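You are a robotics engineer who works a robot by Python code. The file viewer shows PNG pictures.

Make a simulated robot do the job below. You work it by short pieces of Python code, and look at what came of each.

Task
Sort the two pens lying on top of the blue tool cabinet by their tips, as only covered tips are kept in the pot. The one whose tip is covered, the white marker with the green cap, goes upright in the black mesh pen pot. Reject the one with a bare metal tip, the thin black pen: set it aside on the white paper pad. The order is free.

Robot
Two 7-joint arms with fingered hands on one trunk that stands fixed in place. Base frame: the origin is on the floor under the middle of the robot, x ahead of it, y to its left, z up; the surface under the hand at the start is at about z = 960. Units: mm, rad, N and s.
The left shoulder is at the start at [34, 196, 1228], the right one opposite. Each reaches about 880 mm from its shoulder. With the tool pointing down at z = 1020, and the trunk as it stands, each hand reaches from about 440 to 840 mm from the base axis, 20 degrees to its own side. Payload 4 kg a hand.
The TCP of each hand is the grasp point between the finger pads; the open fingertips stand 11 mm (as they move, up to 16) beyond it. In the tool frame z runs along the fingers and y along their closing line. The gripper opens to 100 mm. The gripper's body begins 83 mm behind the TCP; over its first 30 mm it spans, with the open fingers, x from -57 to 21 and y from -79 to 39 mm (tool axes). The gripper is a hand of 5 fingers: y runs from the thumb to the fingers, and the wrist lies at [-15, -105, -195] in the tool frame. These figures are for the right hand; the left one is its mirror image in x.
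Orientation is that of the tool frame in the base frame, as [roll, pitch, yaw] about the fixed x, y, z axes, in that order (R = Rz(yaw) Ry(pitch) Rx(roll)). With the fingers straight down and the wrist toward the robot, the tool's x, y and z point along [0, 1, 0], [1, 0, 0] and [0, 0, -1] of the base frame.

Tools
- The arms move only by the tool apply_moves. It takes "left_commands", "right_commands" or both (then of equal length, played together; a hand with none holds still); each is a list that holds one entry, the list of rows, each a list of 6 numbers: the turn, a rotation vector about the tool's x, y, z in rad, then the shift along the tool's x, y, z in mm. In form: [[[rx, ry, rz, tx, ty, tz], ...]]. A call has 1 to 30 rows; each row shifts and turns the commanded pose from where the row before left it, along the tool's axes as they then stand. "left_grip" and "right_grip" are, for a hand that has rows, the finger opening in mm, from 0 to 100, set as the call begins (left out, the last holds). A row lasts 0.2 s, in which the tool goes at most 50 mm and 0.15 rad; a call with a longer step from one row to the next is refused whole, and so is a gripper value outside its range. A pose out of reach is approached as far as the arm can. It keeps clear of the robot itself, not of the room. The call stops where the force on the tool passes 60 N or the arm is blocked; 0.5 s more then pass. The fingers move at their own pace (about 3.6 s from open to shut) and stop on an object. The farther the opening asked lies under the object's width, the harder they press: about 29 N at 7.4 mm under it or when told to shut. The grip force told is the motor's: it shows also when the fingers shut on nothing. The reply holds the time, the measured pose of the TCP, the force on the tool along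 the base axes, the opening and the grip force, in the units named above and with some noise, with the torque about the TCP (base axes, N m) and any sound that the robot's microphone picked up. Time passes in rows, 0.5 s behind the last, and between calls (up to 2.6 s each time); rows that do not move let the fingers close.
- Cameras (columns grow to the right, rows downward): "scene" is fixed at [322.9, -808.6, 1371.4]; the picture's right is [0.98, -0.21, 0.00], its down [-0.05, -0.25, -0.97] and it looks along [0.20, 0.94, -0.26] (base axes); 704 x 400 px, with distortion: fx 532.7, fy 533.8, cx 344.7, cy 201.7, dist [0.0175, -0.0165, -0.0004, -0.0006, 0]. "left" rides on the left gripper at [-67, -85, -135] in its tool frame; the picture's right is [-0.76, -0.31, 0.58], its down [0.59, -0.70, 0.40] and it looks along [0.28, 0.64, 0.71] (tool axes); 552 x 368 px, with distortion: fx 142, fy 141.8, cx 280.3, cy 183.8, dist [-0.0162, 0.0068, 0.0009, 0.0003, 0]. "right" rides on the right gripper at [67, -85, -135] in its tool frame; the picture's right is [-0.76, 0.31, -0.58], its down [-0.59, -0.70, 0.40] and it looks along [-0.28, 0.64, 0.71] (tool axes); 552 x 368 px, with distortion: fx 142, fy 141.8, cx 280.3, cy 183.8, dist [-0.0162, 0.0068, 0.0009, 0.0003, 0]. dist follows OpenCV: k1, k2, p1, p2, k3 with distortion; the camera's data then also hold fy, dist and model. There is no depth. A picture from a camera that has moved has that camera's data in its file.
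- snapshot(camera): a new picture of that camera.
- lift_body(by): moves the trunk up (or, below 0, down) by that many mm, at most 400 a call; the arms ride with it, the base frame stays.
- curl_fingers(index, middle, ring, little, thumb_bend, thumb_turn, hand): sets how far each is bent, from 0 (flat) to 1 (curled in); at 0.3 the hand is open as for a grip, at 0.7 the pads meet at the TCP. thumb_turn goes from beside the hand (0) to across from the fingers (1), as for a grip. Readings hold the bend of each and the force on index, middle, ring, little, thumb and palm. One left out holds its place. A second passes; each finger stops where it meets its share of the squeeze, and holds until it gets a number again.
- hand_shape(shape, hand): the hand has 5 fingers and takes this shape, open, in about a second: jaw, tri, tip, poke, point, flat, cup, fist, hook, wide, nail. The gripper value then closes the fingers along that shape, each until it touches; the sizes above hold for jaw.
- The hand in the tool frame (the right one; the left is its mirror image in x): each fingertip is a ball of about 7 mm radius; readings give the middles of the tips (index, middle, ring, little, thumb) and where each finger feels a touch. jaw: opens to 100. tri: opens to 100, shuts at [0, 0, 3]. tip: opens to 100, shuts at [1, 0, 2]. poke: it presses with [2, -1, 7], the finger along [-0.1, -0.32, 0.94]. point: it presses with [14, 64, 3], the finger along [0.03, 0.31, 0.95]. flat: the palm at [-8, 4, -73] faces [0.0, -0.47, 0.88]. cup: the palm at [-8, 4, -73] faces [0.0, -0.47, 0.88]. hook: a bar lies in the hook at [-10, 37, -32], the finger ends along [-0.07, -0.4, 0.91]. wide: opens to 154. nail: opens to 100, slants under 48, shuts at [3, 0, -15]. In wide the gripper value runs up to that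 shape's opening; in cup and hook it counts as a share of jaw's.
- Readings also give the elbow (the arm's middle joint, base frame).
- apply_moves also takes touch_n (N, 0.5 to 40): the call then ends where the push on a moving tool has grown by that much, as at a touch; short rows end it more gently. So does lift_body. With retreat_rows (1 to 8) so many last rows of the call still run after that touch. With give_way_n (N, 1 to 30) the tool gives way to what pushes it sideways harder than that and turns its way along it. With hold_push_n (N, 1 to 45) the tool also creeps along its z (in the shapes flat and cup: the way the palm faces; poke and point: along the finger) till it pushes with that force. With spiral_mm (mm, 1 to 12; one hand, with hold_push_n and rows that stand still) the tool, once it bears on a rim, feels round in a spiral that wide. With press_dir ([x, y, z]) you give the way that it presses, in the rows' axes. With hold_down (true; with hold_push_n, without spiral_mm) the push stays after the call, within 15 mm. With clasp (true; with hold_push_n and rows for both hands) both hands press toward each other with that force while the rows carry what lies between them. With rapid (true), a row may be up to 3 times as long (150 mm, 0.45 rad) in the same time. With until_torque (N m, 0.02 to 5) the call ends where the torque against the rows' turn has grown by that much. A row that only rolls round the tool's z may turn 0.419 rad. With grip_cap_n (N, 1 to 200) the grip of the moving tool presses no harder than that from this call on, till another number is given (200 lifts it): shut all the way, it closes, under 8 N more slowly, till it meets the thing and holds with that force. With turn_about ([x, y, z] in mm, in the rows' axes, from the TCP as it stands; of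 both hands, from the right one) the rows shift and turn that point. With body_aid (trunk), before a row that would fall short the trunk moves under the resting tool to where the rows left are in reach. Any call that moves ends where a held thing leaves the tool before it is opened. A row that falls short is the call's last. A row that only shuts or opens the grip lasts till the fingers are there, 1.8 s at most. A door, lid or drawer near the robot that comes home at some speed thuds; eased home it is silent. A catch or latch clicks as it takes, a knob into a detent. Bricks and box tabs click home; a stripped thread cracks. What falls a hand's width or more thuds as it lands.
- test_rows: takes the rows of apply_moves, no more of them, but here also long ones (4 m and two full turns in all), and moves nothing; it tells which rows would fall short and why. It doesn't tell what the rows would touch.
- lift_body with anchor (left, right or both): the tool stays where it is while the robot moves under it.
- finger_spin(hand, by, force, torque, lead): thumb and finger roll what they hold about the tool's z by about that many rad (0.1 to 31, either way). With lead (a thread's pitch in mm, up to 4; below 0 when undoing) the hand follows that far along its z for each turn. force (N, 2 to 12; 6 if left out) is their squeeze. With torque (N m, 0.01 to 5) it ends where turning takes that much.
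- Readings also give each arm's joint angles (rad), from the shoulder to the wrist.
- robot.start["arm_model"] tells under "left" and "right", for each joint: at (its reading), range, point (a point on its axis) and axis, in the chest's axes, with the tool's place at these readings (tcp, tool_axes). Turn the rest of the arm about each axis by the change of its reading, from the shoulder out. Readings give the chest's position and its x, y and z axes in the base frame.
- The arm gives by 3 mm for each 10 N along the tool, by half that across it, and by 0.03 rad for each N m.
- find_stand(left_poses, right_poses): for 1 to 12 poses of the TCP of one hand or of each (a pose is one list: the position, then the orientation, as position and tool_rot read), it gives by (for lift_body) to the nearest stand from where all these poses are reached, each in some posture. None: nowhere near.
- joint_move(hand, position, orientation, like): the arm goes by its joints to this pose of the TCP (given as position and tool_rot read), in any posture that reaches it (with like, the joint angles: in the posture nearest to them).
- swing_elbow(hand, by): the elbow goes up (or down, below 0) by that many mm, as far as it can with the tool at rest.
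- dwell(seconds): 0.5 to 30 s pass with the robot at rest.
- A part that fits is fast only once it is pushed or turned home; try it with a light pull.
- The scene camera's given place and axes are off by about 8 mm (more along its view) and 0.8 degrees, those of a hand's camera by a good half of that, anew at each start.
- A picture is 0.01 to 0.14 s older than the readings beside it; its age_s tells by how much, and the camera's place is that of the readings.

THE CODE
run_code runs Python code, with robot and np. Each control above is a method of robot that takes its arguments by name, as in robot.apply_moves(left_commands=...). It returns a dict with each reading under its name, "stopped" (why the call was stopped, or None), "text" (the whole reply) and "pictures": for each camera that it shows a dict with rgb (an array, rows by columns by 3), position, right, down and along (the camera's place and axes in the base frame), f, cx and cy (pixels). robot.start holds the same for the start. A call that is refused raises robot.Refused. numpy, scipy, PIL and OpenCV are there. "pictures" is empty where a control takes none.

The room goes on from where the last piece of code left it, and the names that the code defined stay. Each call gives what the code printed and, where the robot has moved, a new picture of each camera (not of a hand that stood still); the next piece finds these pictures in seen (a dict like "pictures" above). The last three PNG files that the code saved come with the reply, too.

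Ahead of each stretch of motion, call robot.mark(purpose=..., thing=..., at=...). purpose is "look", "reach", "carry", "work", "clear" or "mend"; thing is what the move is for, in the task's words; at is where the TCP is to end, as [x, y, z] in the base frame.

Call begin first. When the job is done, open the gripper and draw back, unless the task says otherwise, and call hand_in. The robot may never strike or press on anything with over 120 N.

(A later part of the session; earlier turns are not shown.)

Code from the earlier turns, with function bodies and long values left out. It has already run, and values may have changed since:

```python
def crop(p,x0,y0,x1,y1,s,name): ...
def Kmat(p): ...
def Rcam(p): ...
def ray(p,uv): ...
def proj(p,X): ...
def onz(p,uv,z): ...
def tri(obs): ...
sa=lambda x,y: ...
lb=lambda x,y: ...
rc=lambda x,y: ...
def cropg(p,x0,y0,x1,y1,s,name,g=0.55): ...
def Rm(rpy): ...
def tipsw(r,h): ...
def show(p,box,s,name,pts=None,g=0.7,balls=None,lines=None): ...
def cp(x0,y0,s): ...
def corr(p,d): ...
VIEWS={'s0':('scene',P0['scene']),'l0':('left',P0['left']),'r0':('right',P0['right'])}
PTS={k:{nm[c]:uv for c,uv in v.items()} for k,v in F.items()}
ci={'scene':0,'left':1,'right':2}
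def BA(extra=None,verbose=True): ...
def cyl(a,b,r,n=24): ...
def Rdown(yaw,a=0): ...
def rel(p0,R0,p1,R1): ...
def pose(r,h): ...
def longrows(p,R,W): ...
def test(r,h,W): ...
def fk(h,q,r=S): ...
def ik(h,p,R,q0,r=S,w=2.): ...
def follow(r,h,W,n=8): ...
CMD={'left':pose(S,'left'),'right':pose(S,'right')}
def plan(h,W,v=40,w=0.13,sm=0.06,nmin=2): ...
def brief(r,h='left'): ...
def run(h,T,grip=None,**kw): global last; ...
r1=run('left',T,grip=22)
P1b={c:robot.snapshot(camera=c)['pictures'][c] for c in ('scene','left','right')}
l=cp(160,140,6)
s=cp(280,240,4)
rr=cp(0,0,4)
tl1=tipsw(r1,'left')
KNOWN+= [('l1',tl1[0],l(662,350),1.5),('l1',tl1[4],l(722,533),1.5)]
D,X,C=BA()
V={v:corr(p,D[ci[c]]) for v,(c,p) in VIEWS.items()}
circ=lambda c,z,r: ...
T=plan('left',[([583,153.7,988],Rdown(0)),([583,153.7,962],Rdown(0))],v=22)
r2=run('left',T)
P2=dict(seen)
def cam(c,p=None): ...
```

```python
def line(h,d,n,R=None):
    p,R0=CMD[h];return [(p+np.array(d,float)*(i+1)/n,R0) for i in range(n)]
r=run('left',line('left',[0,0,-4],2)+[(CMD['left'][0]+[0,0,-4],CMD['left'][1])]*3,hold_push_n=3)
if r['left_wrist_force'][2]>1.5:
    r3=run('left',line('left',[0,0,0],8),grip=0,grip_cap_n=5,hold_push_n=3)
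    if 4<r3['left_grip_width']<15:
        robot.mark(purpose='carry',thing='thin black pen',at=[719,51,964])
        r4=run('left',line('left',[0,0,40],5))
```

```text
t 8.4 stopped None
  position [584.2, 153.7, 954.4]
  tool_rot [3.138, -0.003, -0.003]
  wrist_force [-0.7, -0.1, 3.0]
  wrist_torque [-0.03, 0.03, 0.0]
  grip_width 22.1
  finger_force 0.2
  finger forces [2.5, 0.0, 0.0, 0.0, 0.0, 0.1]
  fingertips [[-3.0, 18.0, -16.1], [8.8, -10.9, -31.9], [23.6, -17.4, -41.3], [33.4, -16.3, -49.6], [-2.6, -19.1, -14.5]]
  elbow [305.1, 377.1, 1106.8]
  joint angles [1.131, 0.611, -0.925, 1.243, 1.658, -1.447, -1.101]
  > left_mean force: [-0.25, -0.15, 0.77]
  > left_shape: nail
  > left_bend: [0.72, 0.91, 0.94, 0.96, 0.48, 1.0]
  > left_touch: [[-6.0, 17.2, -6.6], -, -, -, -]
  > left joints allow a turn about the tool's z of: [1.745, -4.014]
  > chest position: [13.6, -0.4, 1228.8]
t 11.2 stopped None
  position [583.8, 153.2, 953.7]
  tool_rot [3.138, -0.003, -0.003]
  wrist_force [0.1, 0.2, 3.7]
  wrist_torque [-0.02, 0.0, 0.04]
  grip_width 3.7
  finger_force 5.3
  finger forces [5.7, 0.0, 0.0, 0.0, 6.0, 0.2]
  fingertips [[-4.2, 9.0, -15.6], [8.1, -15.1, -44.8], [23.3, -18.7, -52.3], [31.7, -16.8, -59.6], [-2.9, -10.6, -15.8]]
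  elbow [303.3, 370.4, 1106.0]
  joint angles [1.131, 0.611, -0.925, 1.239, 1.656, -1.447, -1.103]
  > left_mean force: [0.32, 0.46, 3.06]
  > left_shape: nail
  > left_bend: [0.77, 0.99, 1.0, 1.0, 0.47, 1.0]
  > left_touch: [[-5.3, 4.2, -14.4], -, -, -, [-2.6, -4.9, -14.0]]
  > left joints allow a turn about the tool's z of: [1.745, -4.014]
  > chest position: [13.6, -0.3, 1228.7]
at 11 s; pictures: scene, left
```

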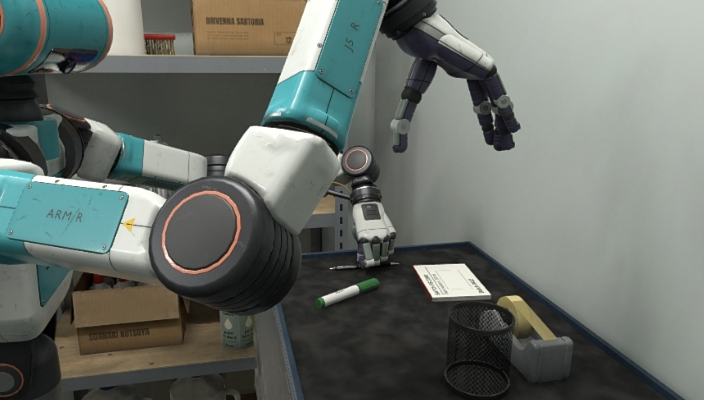

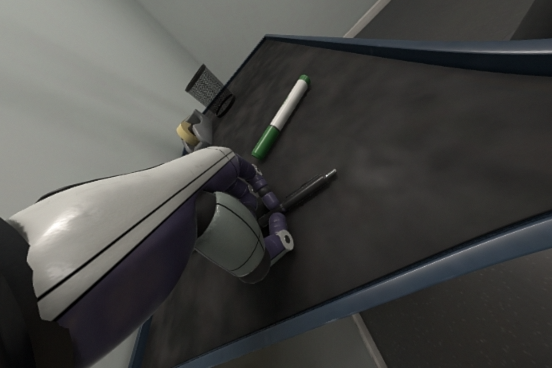

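```python
P3=dict(seen)
robot.mark(purpose='carry',thing='thin black pen',at=[719,51,964])
r4=run('left',line('left',[0,0,40],5))
pl=robot.snapshot(camera='left')['pictures']['left'];ps=robot.snapshot(camera='scene')['pictures']['scene']
show(cam('left',pl),(220,130,355,280),6,'a.png')
show(cam('scene',ps),(310,210,500,320),6,'b.png')
```

```text
t 12.7 stopped None
  position [582.1, 154.0, 992.1]
  tool_rot [3.138, -0.003, -0.003]
  wrist_force [-0.3, 0.6, -0.4]
  wrist_torque [-0.01, 0.0, -0.02]
  grip_width 3.4
  finger_force 5.2
  finger forces [4.1, 0.0, 0.0, 0.1, 4.2, 0.1]
  fingertips [[-4.2, 9.0, -15.6], [7.8, -16.4, -46.5], [23.1, -19.2, -53.3], [31.7, -17.2, -61.4], [-2.5, -11.1, -14.7]]
  elbow [308.8, 375.8, 1122.8]
  joint angles [1.182, 0.618, -0.904, 1.269, 1.67, -1.503, -1.051]
  > left_shape: nail
  > left_bend: [0.77, 1.0, 1.0, 1.0, 0.47, 1.0]
  > left_touch: [[-4.0, 4.3, -14.1], -, -, -, [-3.7, -4.7, -14.2]]
  > left joints allow a turn about the tool's z of: [1.745, -4.014]
  > chest position: [13.8, -0.2, 1228.7]
at 13 s; pictures: scene, left, a.png, b.png
```

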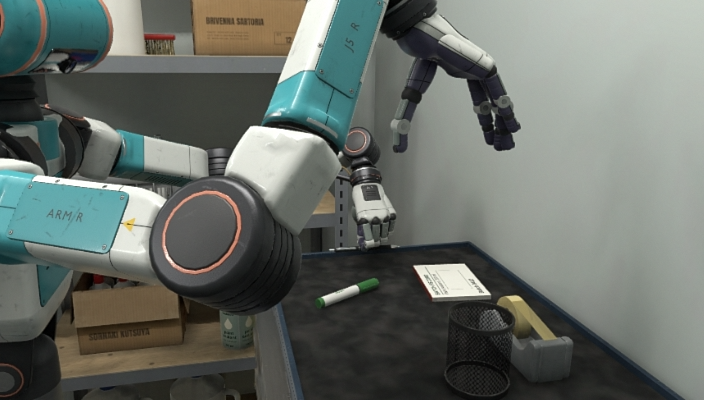

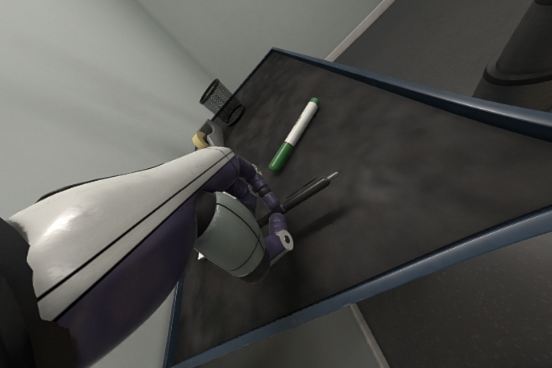

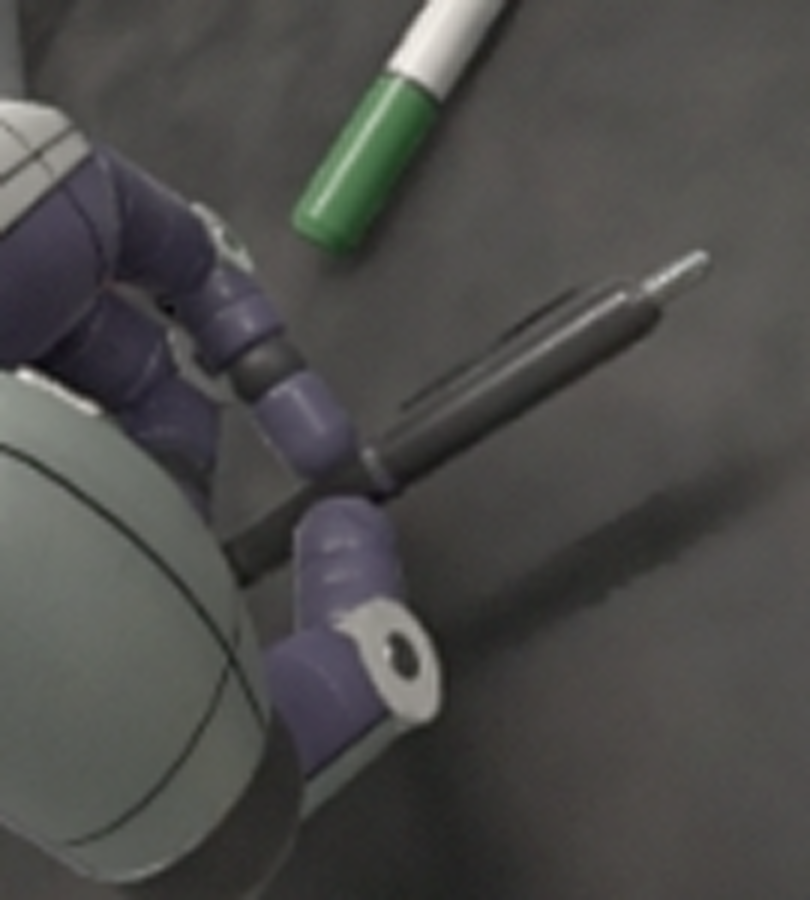

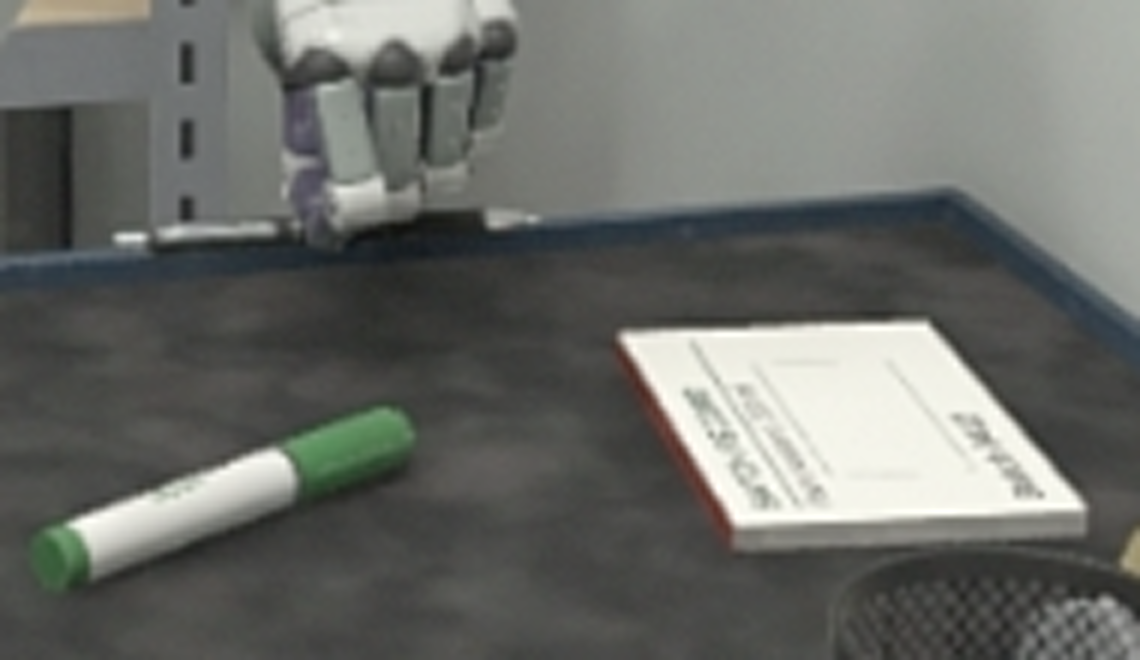

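```python
P4=dict(seen)
T=plan('left',[([718,50.5,992],Rdown(58)),([718,50.5,970],Rdown(58))],v=24,w=0.12)
r=run('left',T)
if not r['stopped']:
    r5=run('left',line('left',[0,0,-9],5),touch_n=1.5)
pl=robot.snapshot(camera='left')['pictures']['left'];ps=robot.snapshot(camera='scene')['pictures']['scene']
show(cam('left',pl),(200,100,380,300),5,'a.png')
show(cam('scene',ps),(390,220,520,320),8,'b.png')
```

```text
t 15.4 stopped None
  position [717.3, 50.1, 966.4]
  tool_rot [-3.135, 0.001, 1.019]
  wrist_force [-0.6, 0.0, 0.8]
  wrist_torque [0.01, 0.0, -0.01]
  grip_width 3.4
  finger_force 5.1
  finger forces [4.1, 0.0, 0.1, 0.0, 4.2, 0.0]
  fingertips [[-4.2, 9.0, -15.6], [7.8, -16.4, -46.5], [23.1, -19.2, -53.3], [31.7, -17.2, -61.4], [-2.5, -11.1, -14.7]]
  elbow [355.8, 266.9, 1132.5]
  joint angles [1.285, 0.286, -1.063, 0.979, 1.061, -1.07, 0.024]
  > left_shape: nail
  > left_bend: [0.77, 1.0, 1.0, 1.0, 0.47, 1.0]
  > left_touch: [[-3.7, 3.7, -15.1], -, -, -, [-3.1, -4.8, -13.8]]
  > left joints allow a turn about the tool's z of: [0.524, -1.571]
  > chest position: [13.9, -0.5, 1229.1]
t 17.0 stopped stopped in row 5 (left hand): the force on the tool changed by as much as was asked; the commanded pose now lies on the row's line, as far along as the tool got
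  position [716.5, 51.1, 961.7]
  tool_rot [-3.137, 0.001, 1.019]
  wrist_force [0.0, -0.8, 0.6]
  wrist_torque [0.0, -0.01, 0.04]
  grip_width 3.4
  finger_force 4.7
  finger forces [4.4, 0.0, 0.1, 0.0, 4.6, 0.0]
  fingertips [[-4.2, 9.0, -15.6], [7.8, -16.4, -46.5], [23.1, -19.2, -53.3], [31.7, -17.2, -61.4], [-2.5, -11.1, -14.7]]
  elbow [356.7, 270.0, 1128.4]
  joint angles [1.276, 0.288, -1.063, 0.983, 1.056, -1.063, 0.024]
  > left_shape: nail
  > left_bend: [0.77, 1.0, 1.0, 1.0, 0.47, 1.0]
  > left_touch: [[-4.6, 4.8, -14.5], -, -, -, [-3.0, -5.0, -14.4]]
  > left joints allow a turn about the tool's z of: [0.524, -1.571]
  > chest position: [13.7, -0.4, 1229.1]
  > stopped in row 5 (left hand): the force on the tool changed by as much as was asked; the commanded pose now lies on the row's line, as far along as the tool got
at 17 s; pictures: scene, left, a.png, b.png
```

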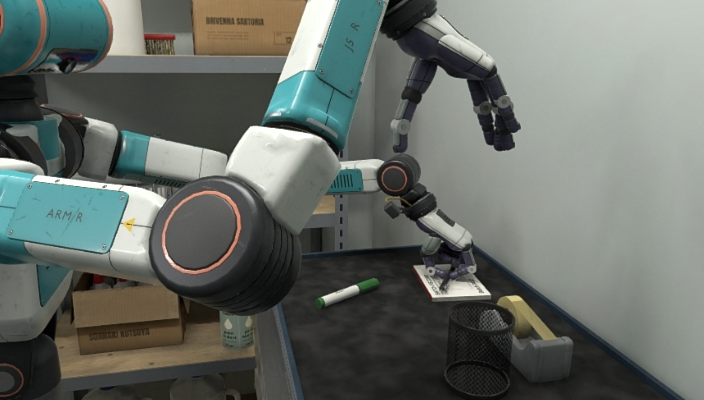

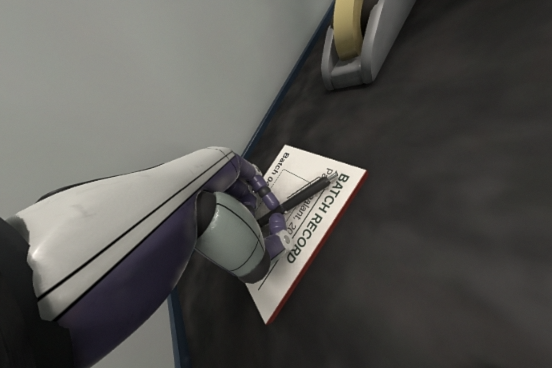

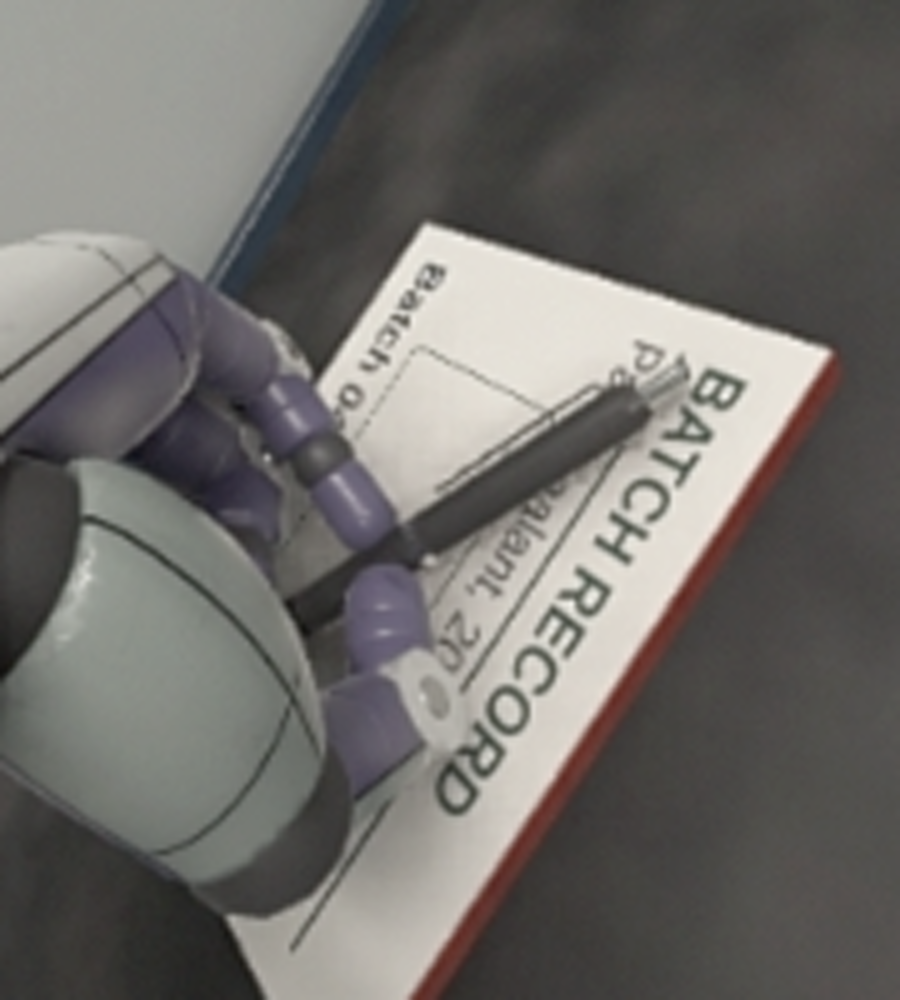

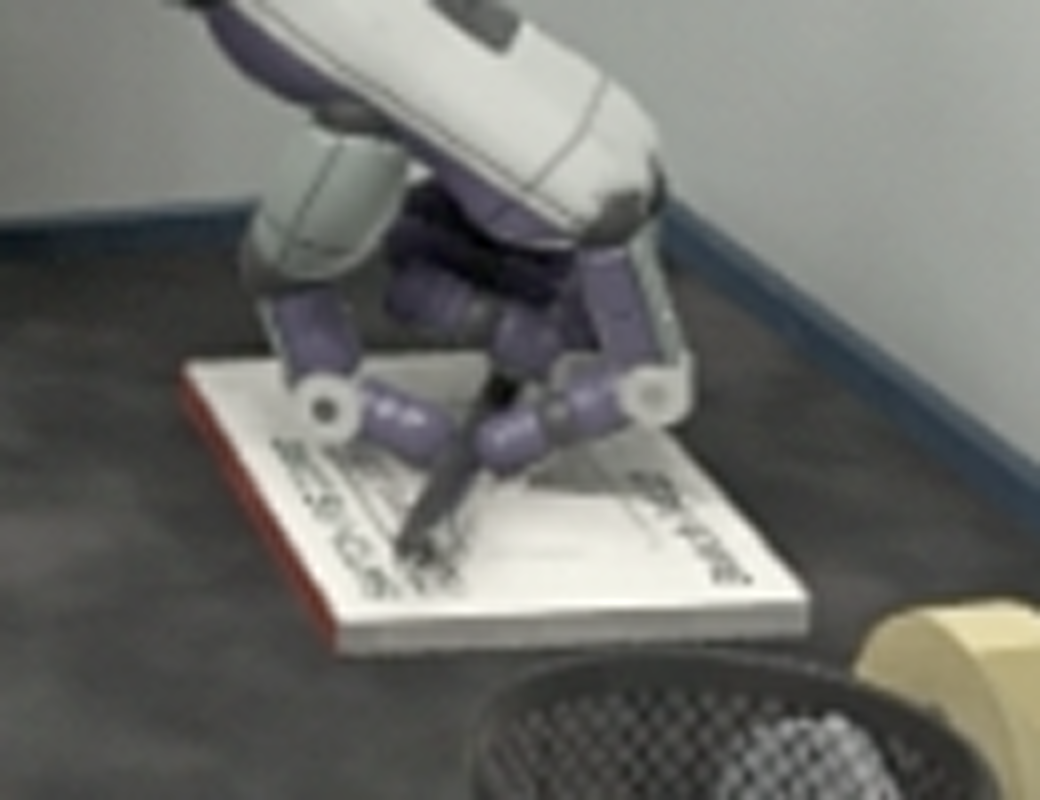

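```python
P5=dict(seen)
robot.mark(purpose='clear',thing='thin black pen',at=[695,52,1025])
r=run('left',line('left',[0,0,1.5],4),grip=20)
T=plan('left',[(CMD['left'][0]+[0,0,28],CMD['left'][1]),([695,52,1025],Rdown(54))],v=22)
r=run('left',T)
robot.mark(purpose='reach',thing='white marker with the green cap',at=[560,54,972])
r6=robot.hand_shape(shape='tri',hand='left');brief(r6);last=r6
pl=robot.snapshot(camera='left')['pictures']['left'];ps=robot.snapshot(camera='scene')['pictures']['scene']
show(cam('scene',ps),(300,200,520,320),6,'b.png',pts=[X['capline'],X['plugline']])
```

```text
t 19.1 stopped None
  position [717.5, 51.9, 964.2]
  tool_rot [-3.14, 0.003, 1.018]
  wrist_force [-0.2, -0.7, 2.1]
  wrist_torque [-0.01, 0.01, -0.02]
  grip_width 22.9
  finger_force 0.1
  finger forces [2.0, 0.0, 0.0, 0.0, 0.0, 0.1]
  fingertips [[-2.3, 19.5, -13.9], [8.8, -11.4, -31.9], [23.8, -17.1, -40.3], [33.0, -15.0, -48.9], [-3.4, -17.5, -15.1]]
  elbow [356.7, 270.0, 1128.4]
  joint angles [1.278, 0.288, -1.061, 0.983, 1.058, -1.065, 0.023]
  > left_shape: nail
  > left_bend: [0.71, 0.91, 0.94, 0.96, 0.48, 1.0]
  > left_touch: [[-6.4, 18.5, -4.3], -, -, -, -]
  > left joints allow a turn about the tool's z of: [0.524, -1.571]
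  > chest position: [13.7, -0.4, 1229.1]
t 20.6 stopped None
  position [695.1, 52.6, 1025.1]
  tool_rot [3.141, -0.004, 0.939]
  wrist_force [-0.2, -0.2, 0.0]
  wrist_torque [-0.03, 0.01, -0.02]
  grip_width 20.8
  finger_force 0.1
  finger forces [0.0, 0.1, 0.0, 0.1, 0.1, 0.0]
  fingertips [[-3.4, 16.9, -13.7], [8.8, -11.4, -31.9], [23.8, -17.1, -40.3], [33.4, -15.4, -49.2], [-3.4, -17.5, -15.1]]
  elbow [356.5, 290.2, 1149.3]
  joint angles [1.328, 0.353, -1.021, 1.138, 1.108, -1.194, 0.017]
  > left_shape: nail
  > left_bend: [0.73, 0.91, 0.94, 0.96, 0.48, 1.0]
  > left joints allow a turn about the tool's z of: [0.698, -1.92]
  > chest position: [13.7, -0.3, 1229.1]
t 21.5 stopped None
  position [694.7, 52.3, 1025.2]
  tool_rot [3.141, -0.002, 0.939]
  wrist_force [0.4, 0.0, 0.8]
  wrist_torque [-0.01, -0.02, -0.02]
  grip_width 97.7
  finger_force 0.1
  finger forces [0.1, 0.0, 0.1, 0.0, 0.0, 0.0]
  fingertips [[-6.9, 54.2, 0.6], [9.3, 50.8, 5.3], [23.8, -17.1, -40.3], [33.4, -15.4, -49.2], [-1.7, -57.0, 3.0]]
  elbow [356.5, 290.2, 1149.3]
  joint angles [1.328, 0.353, -1.021, 1.14, 1.11, -1.196, 0.017]
  > left_shape: tri
  > left_bend: [0.32, 0.35, 0.94, 0.96, 0.3, 1.0]
  > chest position: [13.8, -0.4, 1229.1]
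at 22 s; pictures: scene, left, b.png
```

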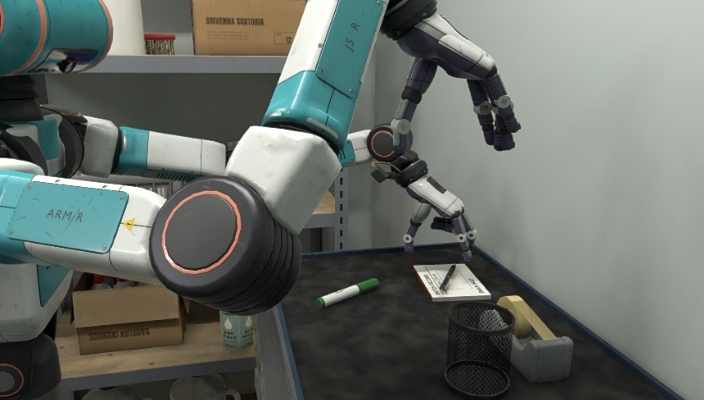

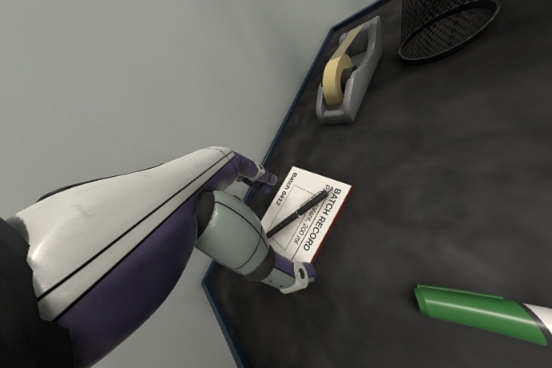

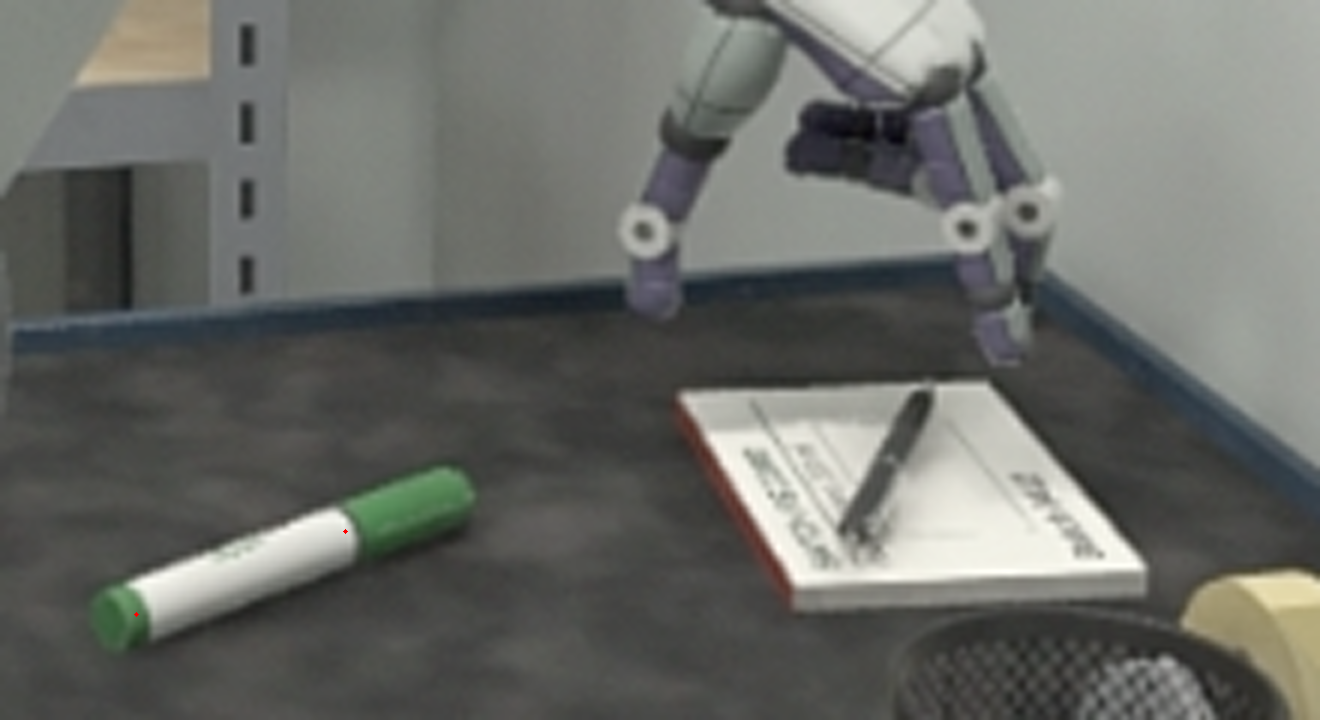

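```python
P6=dict(seen)
def markerlines(foot,u):
    return cyl(foot,foot+8*u,8.7)+cyl(foot+88*u,foot+134*u,9.5)
u=np.array([np.cos(np.radians(28.1)),np.sin(np.radians(28.1)),0])
foot=np.array([467.1,4.2,970.3])-8*u
show(cam('left'),(380,250,552,368),6,'a.png',lines=markerlines(foot,u)[2:])
show(cam('left',P2['left']),(240,70,330,175),10,'b.png',lines=markerlines(foot,u))
show(cam('left'),(250,0,520,290),4,'c.png',lines=[circ(C,C[3],C[5])],pts=[X['pad%d'%i] for i in (1,2,3,4)])
g=foot+114*u;print(foot,g)
for yaw,tl_ in ((-35,73),(-15,73),(0,73)):
    W=[(g+[0,0,45],Rdown(28,4)),(g+[0,0,3],Rdown(28,4)),(g+[0,0,60],Rdown(28,4)),([600,-130,1180],Rdown(yaw,tl_)),([640,-262,1182],Rdown(yaw,tl_)),([648,-265,1078],Rdown(yaw,tl_))]
    test(r6,'left',W);follow(r6,'left',W)
```

```text
[460.    0.4 970.3] [560.6  54.1 970.3]
every row is in reach
left fingertips at the last pose, as now bent (base frame): [[617.0, -309.0, 1071.0], [626.0, -311.0, 1085.0], [633.0, -233.0, 1113.0], [628.0, -231.0, 1124.0], [684.0, -220.0, 1075.0]]
[ 560.6   54.1 1015.3] [1.18, 0.61, -1.0, 1.7, 1.28, -1.25, -0.18] err 0.0 elbow [ 307.5  372.8 1118.2] wrist [ 512.4  147.6 1210.8]
[560.6  54.1 973.3] [1.11, 0.62, -1.03, 1.68, 1.24, -1.18, -0.21] err 0.0 elbow [ 299.   373.2 1099.6] wrist [ 512.4  147.6 1168.8]
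[ 560.6   54.1 1030.3] [1.2, 0.61, -1.0, 1.7, 1.3, -1.28, -0.17] err 0.0 elbow [ 310.6  372.2 1125.2] wrist [ 512.4  147.6 1225.8]
[ 600. -130. 1180.] [1.22, 0.37, -0.94, 1.63, 1.52, -0.74, -1.69] err 0.0 elbow [ 343.8  296.1 1118. ] wrist [ 511.1   60.5 1251.3]
[ 640. -262. 1182.] [1.33, -0.01, -1.0, 1.17, 1.49, -0.68, -1.81] err 0.0 elbow [ 367.1  166.1 1148.6] wrist [ 551.1  -71.5 1253.3]
[ 648. -265. 1078.] [1.16, -0.04, -1.0, 1.09, 1.56, -0.6, -2.07] err 0.0 elbow [ 347.6  156.6 1093. ] wrist [ 559.1  -74.5 1149.3]
every row is in reach
left fingertips at the last pose, as now bent (base frame): [[633.0, -317.0, 1071.0], [643.0, -316.0, 1085.0], [623.0, -241.0, 1113.0], [617.0, -240.0, 1124.0], [666.0, -211.0, 1075.0]]
[ 560.6   54.1 1015.3] [1.18, 0.61, -1.0, 1.7, 1.28, -1.25, -0.18] err 0.0 elbow [ 307.5  372.8 1118.2] wrist [ 512.4  147.6 1210.8]
[560.6  54.1 973.3] [1.11, 0.62, -1.03, 1.68, 1.24, -1.18, -0.21] err 0.0 elbow [ 299.   373.2 1099.6] wrist [ 512.4  147.6 1168.8]
[ 560.6   54.1 1030.3] [1.2, 0.61, -1.0, 1.7, 1.3, -1.28, -0.17] err 0.0 elbow [ 310.6  372.2 1125.2] wrist [ 512.4  147.6 1225.8]
[ 600. -130. 1180.] [1.34, 0.4, -1.16, 1.82, 0.75, -0.7, -0.78] err 0.0 elbow [ 351.   303.1 1149.6] wrist [ 451.3   18.6 1251.3]
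[ 640. -262. 1182.] [1.41, 0.01, -1.21, 1.35, 0.7, -0.63, -0.82] err 0.0 elbow [ 371.7  169.4 1169.5] wrist [ 491.3 -113.4 1253.3]
[ 648. -265. 1078.] [1.23, -0.01, -1.26, 1.28, 0.55, -0.48, -0.82] err 0.0 elbow [ 355.   164.5 1109.4] wrist [ 499.3 -116.4 1149.3]
every row is in reach
left fingertips at the last pose, as now bent (base frame): [[647.0, -319.0, 1071.0], [657.0, -316.0, 1085.0], [617.0, -248.0, 1113.0], [612.0, -249.0, 1124.0], [652.0, -208.0, 1075.0]]
[ 560.6   54.1 1015.3] [1.18, 0.61, -1.0, 1.7, 1.28, -1.25, -0.18] err 0.0 elbow [ 307.5  372.8 1118.2] wrist [ 512.4  147.6 1210.8]
[560.6  54.1 973.3] [1.11, 0.62, -1.03, 1.68, 1.24, -1.18, -0.21] err 0.0 elbow [ 299.   373.2 1099.6] wrist [ 512.4  147.6 1168.8]
[ 560.6   54.1 1030.3] [1.2, 0.61, -1.0, 1.7, 1.3, -1.28, -0.17] err 0.0 elbow [ 310.6  372.2 1125.2] wrist [ 512.4  147.6 1225.8]
[ 600. -130. 1180.] [1.38, 0.31, -1.24, 1.86, 0.39, -0.97, -0.39] err 0.0 elbow [ 361.5  274.5 1159.2] wrist [ 417.9  -24.9 1251.3]
[ 640. -262. 1182.] [1.44, -0.08, -1.27, 1.36, 0.34, -0.86, -0.41] err 0.0 elbow [ 369.6  139.7 1178.9] wrist [ 457.9 -156.9 1253.3]
[ 648. -265. 1078.] [1.26, -0.09, -1.34, 1.28, 0.12, -0.73, -0.32] err 0.0 elbow [ 354.   136.4 1117.6] wrist [ 465.9 -159.9 1149.3]
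at 22 s; pictures: scene, a.png, b.png, c.png
```

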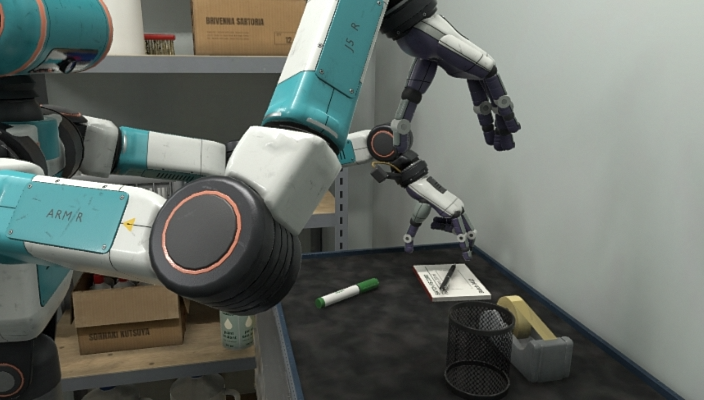

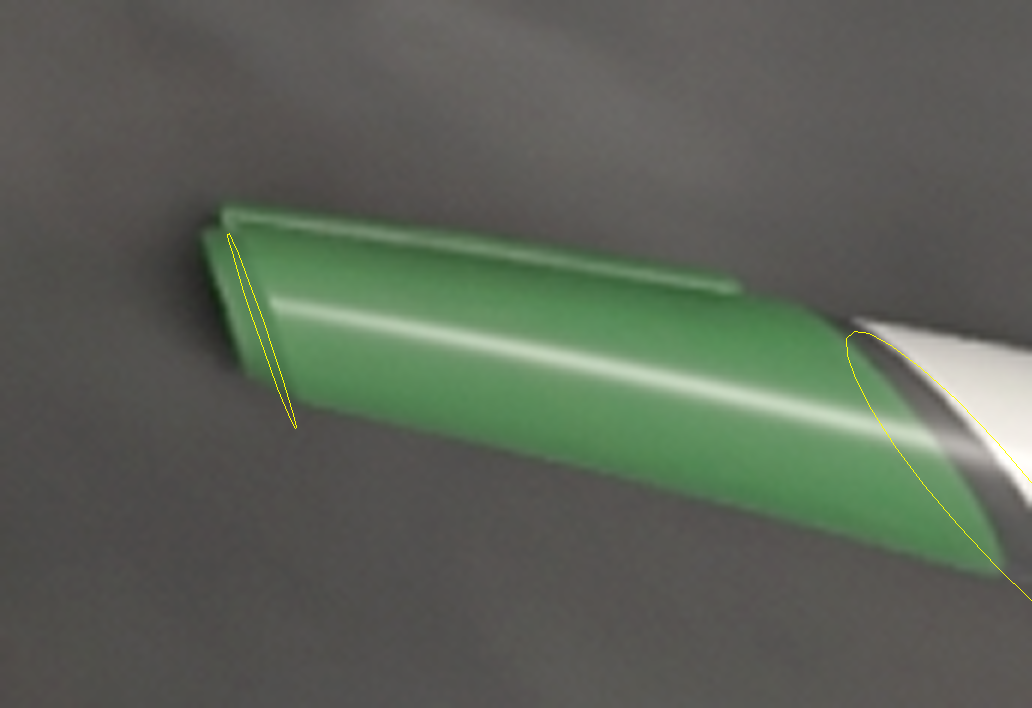

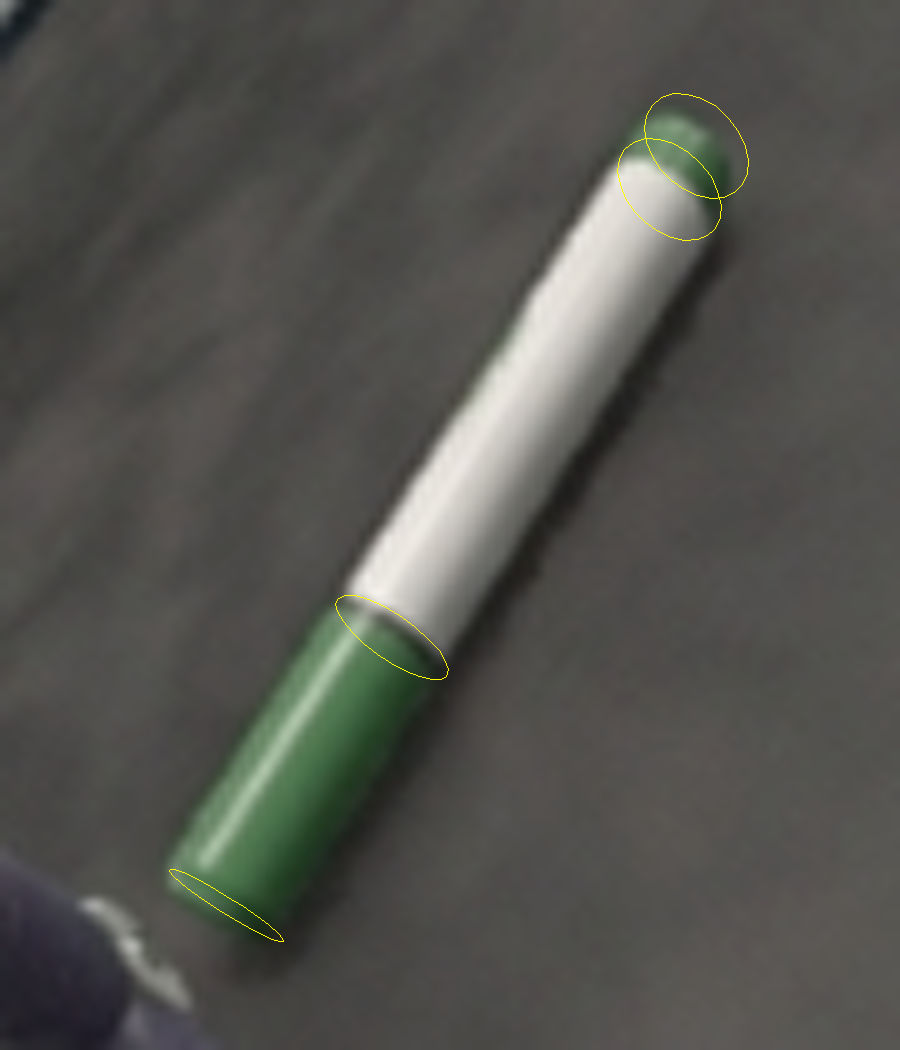

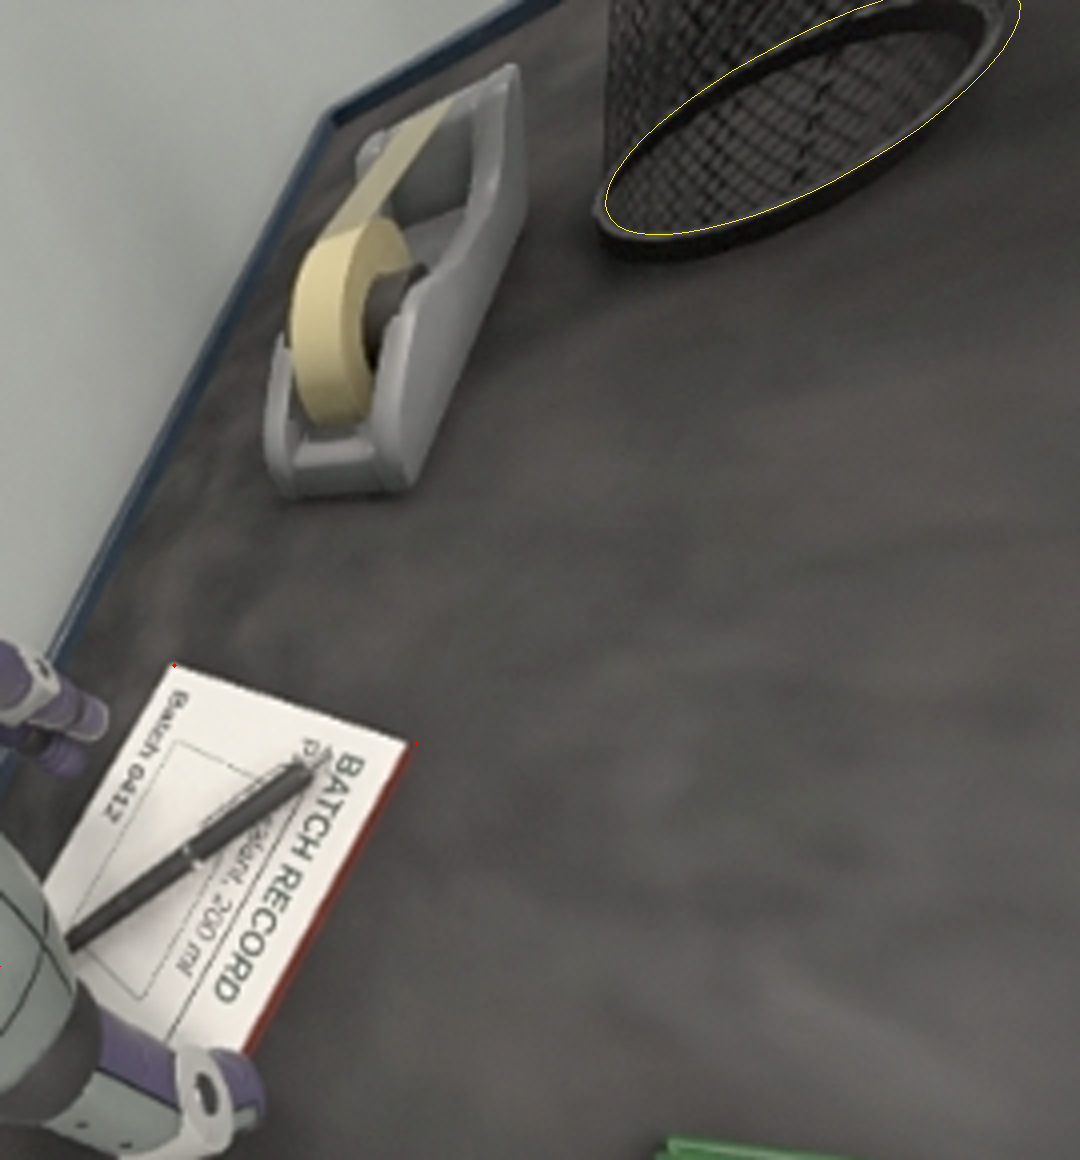

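```python
g=foot+115*u+[0.4,-0.7,0]
T=plan('left',[([g[0]+12,g[1],1018],Rdown(28.1)),([g[0],g[1],992],Rdown(28.1))],v=20)
r7=run('left',T,grip=36)
pl=robot.snapshot(camera='left')['pictures']['left'];ps=robot.snapshot(camera='scene')['pictures']['scene']
show(cam('left',pl),(220,110,400,280),6,'a.png',lines=markerlines(foot,u),balls=tipsw(r7,'left')[[0,1,4]])
show(cam('scene',ps),(300,200,420,320),8,'b.png',lines=markerlines(foot,u),balls=tipsw(r7,'left')[[0,1,4]])
```

```text
t 24.0 stopped None
  position [562.8, 56.1, 990.3]
  tool_rot [3.14, -0.007, 0.493]
  wrist_force [1.0, 0.4, -0.8]
  wrist_torque [-0.02, 0.02, 0.0]
  grip_width 36.3
  finger_force 0.2
  finger forces [0.0, 0.1, 0.0, 0.0, 0.1, 0.0]
  fingertips [[-9.0, 25.3, 3.7], [9.3, 24.8, 3.7], [22.7, -17.7, -41.2], [33.4, -15.4, -49.2], [-0.2, -26.3, 4.0]]
  elbow [304.9, 371.0, 1104.0]
  joint angles [1.134, 0.6, -0.993, 1.641, 1.314, -1.232, -0.22]
  > left_shape: tri
  > left_bend: [0.55, 0.56, 0.93, 0.96, 0.55, 1.0]
  > left joints allow a turn about the tool's z of: [2.443, -3.316]
  > chest position: [13.8, -0.4, 1229.3]
at 24 s; pictures: scene, left, a.png, b.png
```

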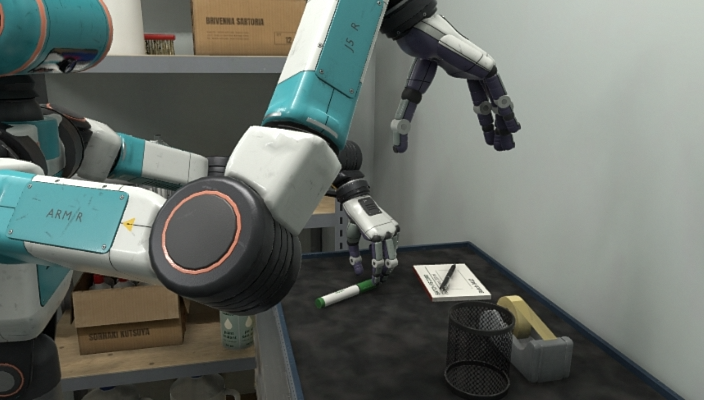

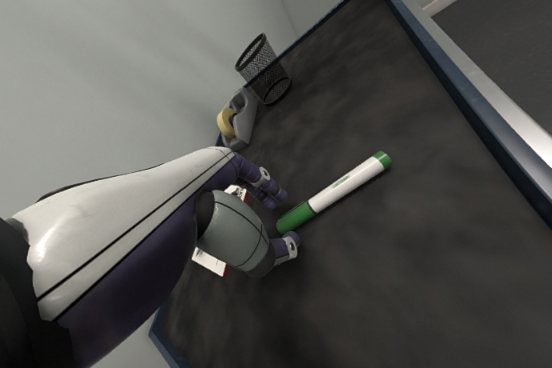

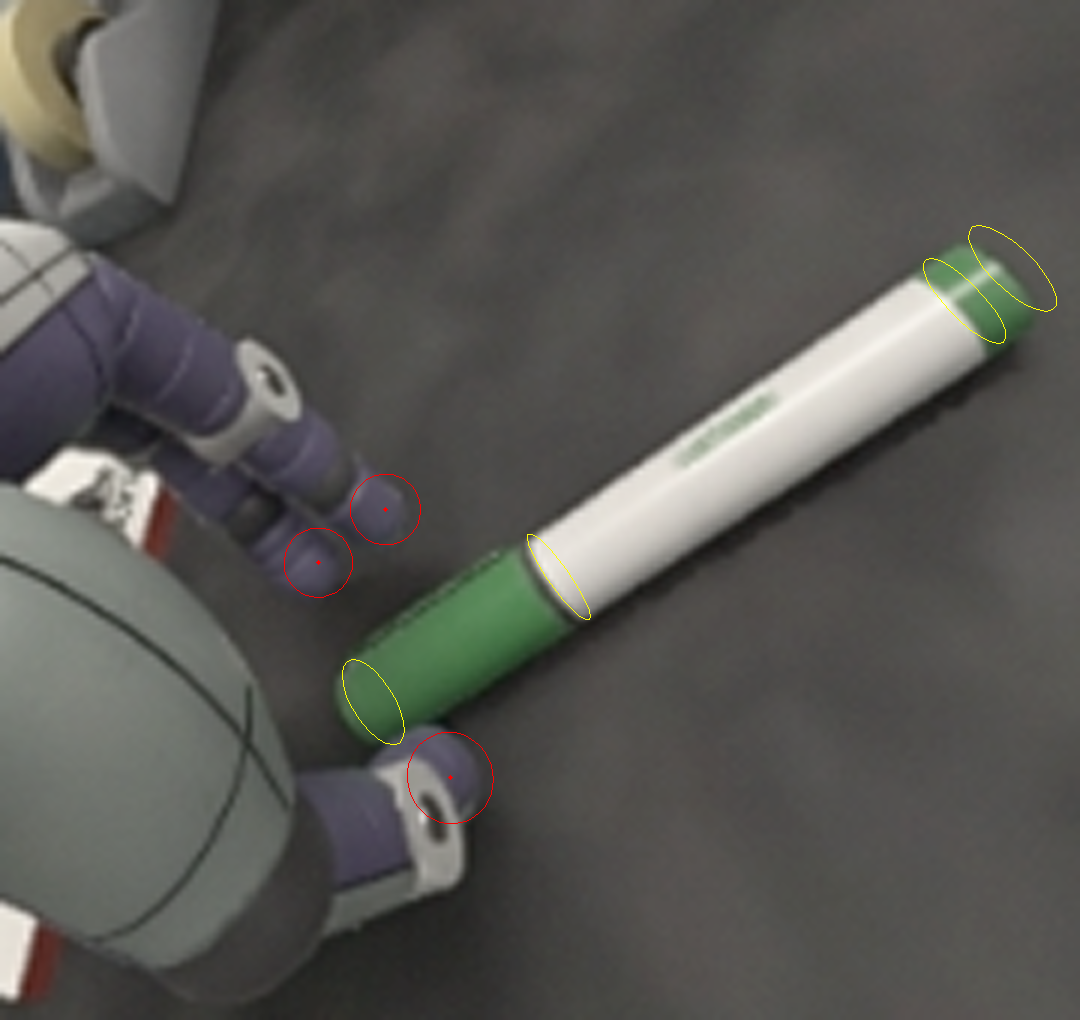

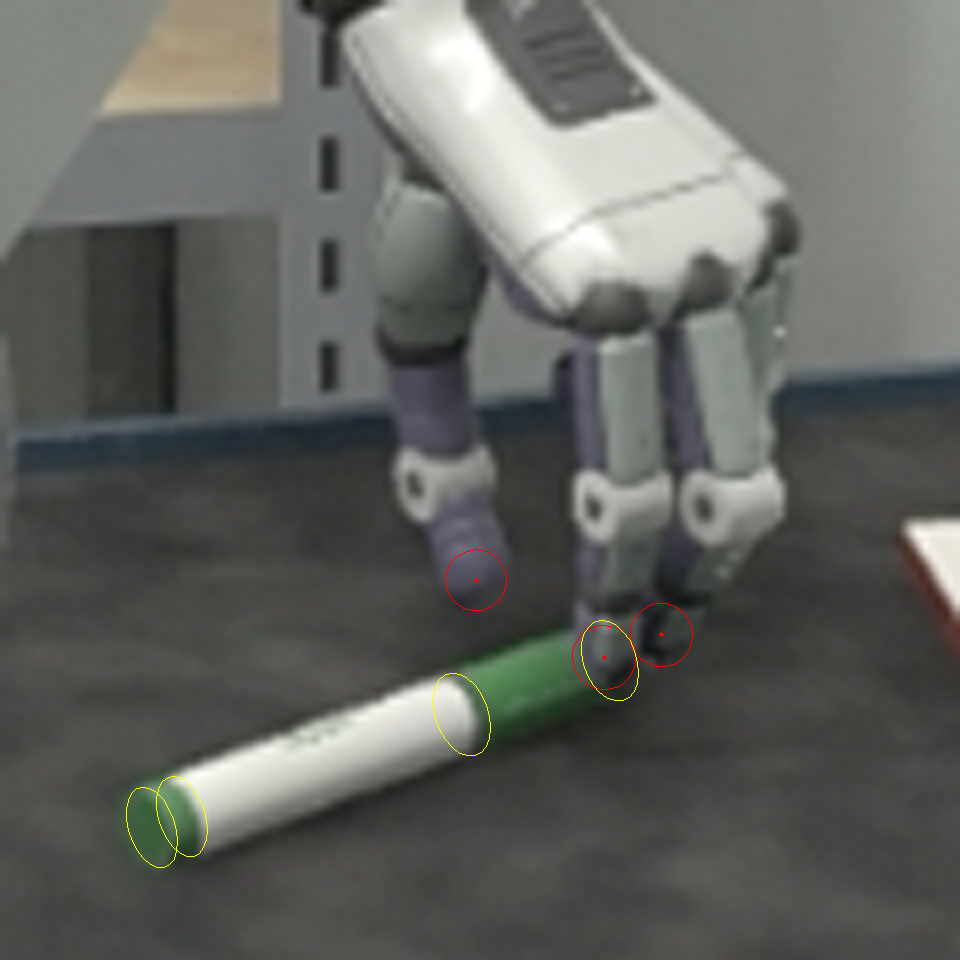

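```python
P7=dict(seen)
g=foot+114*u+[0.3,-0.5,0]
d=np.array([g[0],g[1],973.0])-CMD['left'][0]
r=run('left',line('left',d,5),touch_n=3)
r8=run('left',line('left',[0,0,0],6),grip=0,grip_cap_n=12)
pl=robot.snapshot(camera='left')['pictures']['left'];ps=robot.snapshot(camera='scene')['pictures']['scene']
show(cam('left',pl),(220,100,410,280),6,'a.png',lines=markerlines(foot,u))
show(cam('scene',ps),(300,220,420,320),8,'b.png',lines=markerlines(foot,u))
```

```text
t 25.4 stopped None
  position [562.8, 53.5, 973.4]
  tool_rot [3.14, -0.007, 0.493]
  wrist_force [-0.1, 0.0, -0.2]
  wrist_torque [-0.02, -0.01, -0.01]
  grip_width 36.3
  finger_force 0.1
  finger forces [0.1, 0.0, 0.1, 0.1, 0.0, 0.0]
  fingertips [[-9.0, 25.3, 3.7], [9.3, 24.8, 3.7], [22.7, -17.7, -41.2], [33.4, -15.4, -49.2], [-0.2, -26.3, 4.0]]
  elbow [303.1, 369.1, 1096.5]
  joint angles [1.105, 0.599, -1.002, 1.632, 1.295, -1.204, -0.234]
  > left_shape: tri
  > left_bend: [0.55, 0.56, 0.94, 0.96, 0.55, 1.0]
  > left joints allow a turn about the tool's z of: [2.443, -3.316]
  > chest position: [13.8, -0.3, 1229.3]
t 27.8 stopped None
  position [562.7, 53.5, 973.4]
  tool_rot [3.14, -0.007, 0.493]
  wrist_force [-0.5, 0.5, 0.8]
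  wrist_torque [0.0, 0.0, 0.01]
  grip_width 16.5
  finger_force 11.8
  finger forces [4.8, 4.3, 0.1, 0.0, 9.4, 0.0]
  fingertips [[-7.5, 13.2, 2.6], [8.9, 11.6, 3.1], [22.8, -20.0, -53.1], [31.5, -16.7, -61.7], [0.4, -15.7, 2.0]]
  elbow [303.1, 369.1, 1096.5]
  joint angles [1.105, 0.599, -1.002, 1.632, 1.297, -1.204, -0.234]
  > left_mean force: [0.12, 0.13, -0.02]
  > left_shape: tri
  > left_bend: [0.66, 0.67, 1.0, 1.0, 0.63, 1.0]
  > left_touch: [[-8.1, 8.7, -1.5], [9.4, 7.2, 2.0], -, -, [0.5, -10.4, 2.0]]
  > left joints allow a turn about the tool's z of: [2.443, -3.316]
  > chest position: [13.8, -0.3, 1229.3]
at 28 s; pictures: scene, left, a.png, b.png
```

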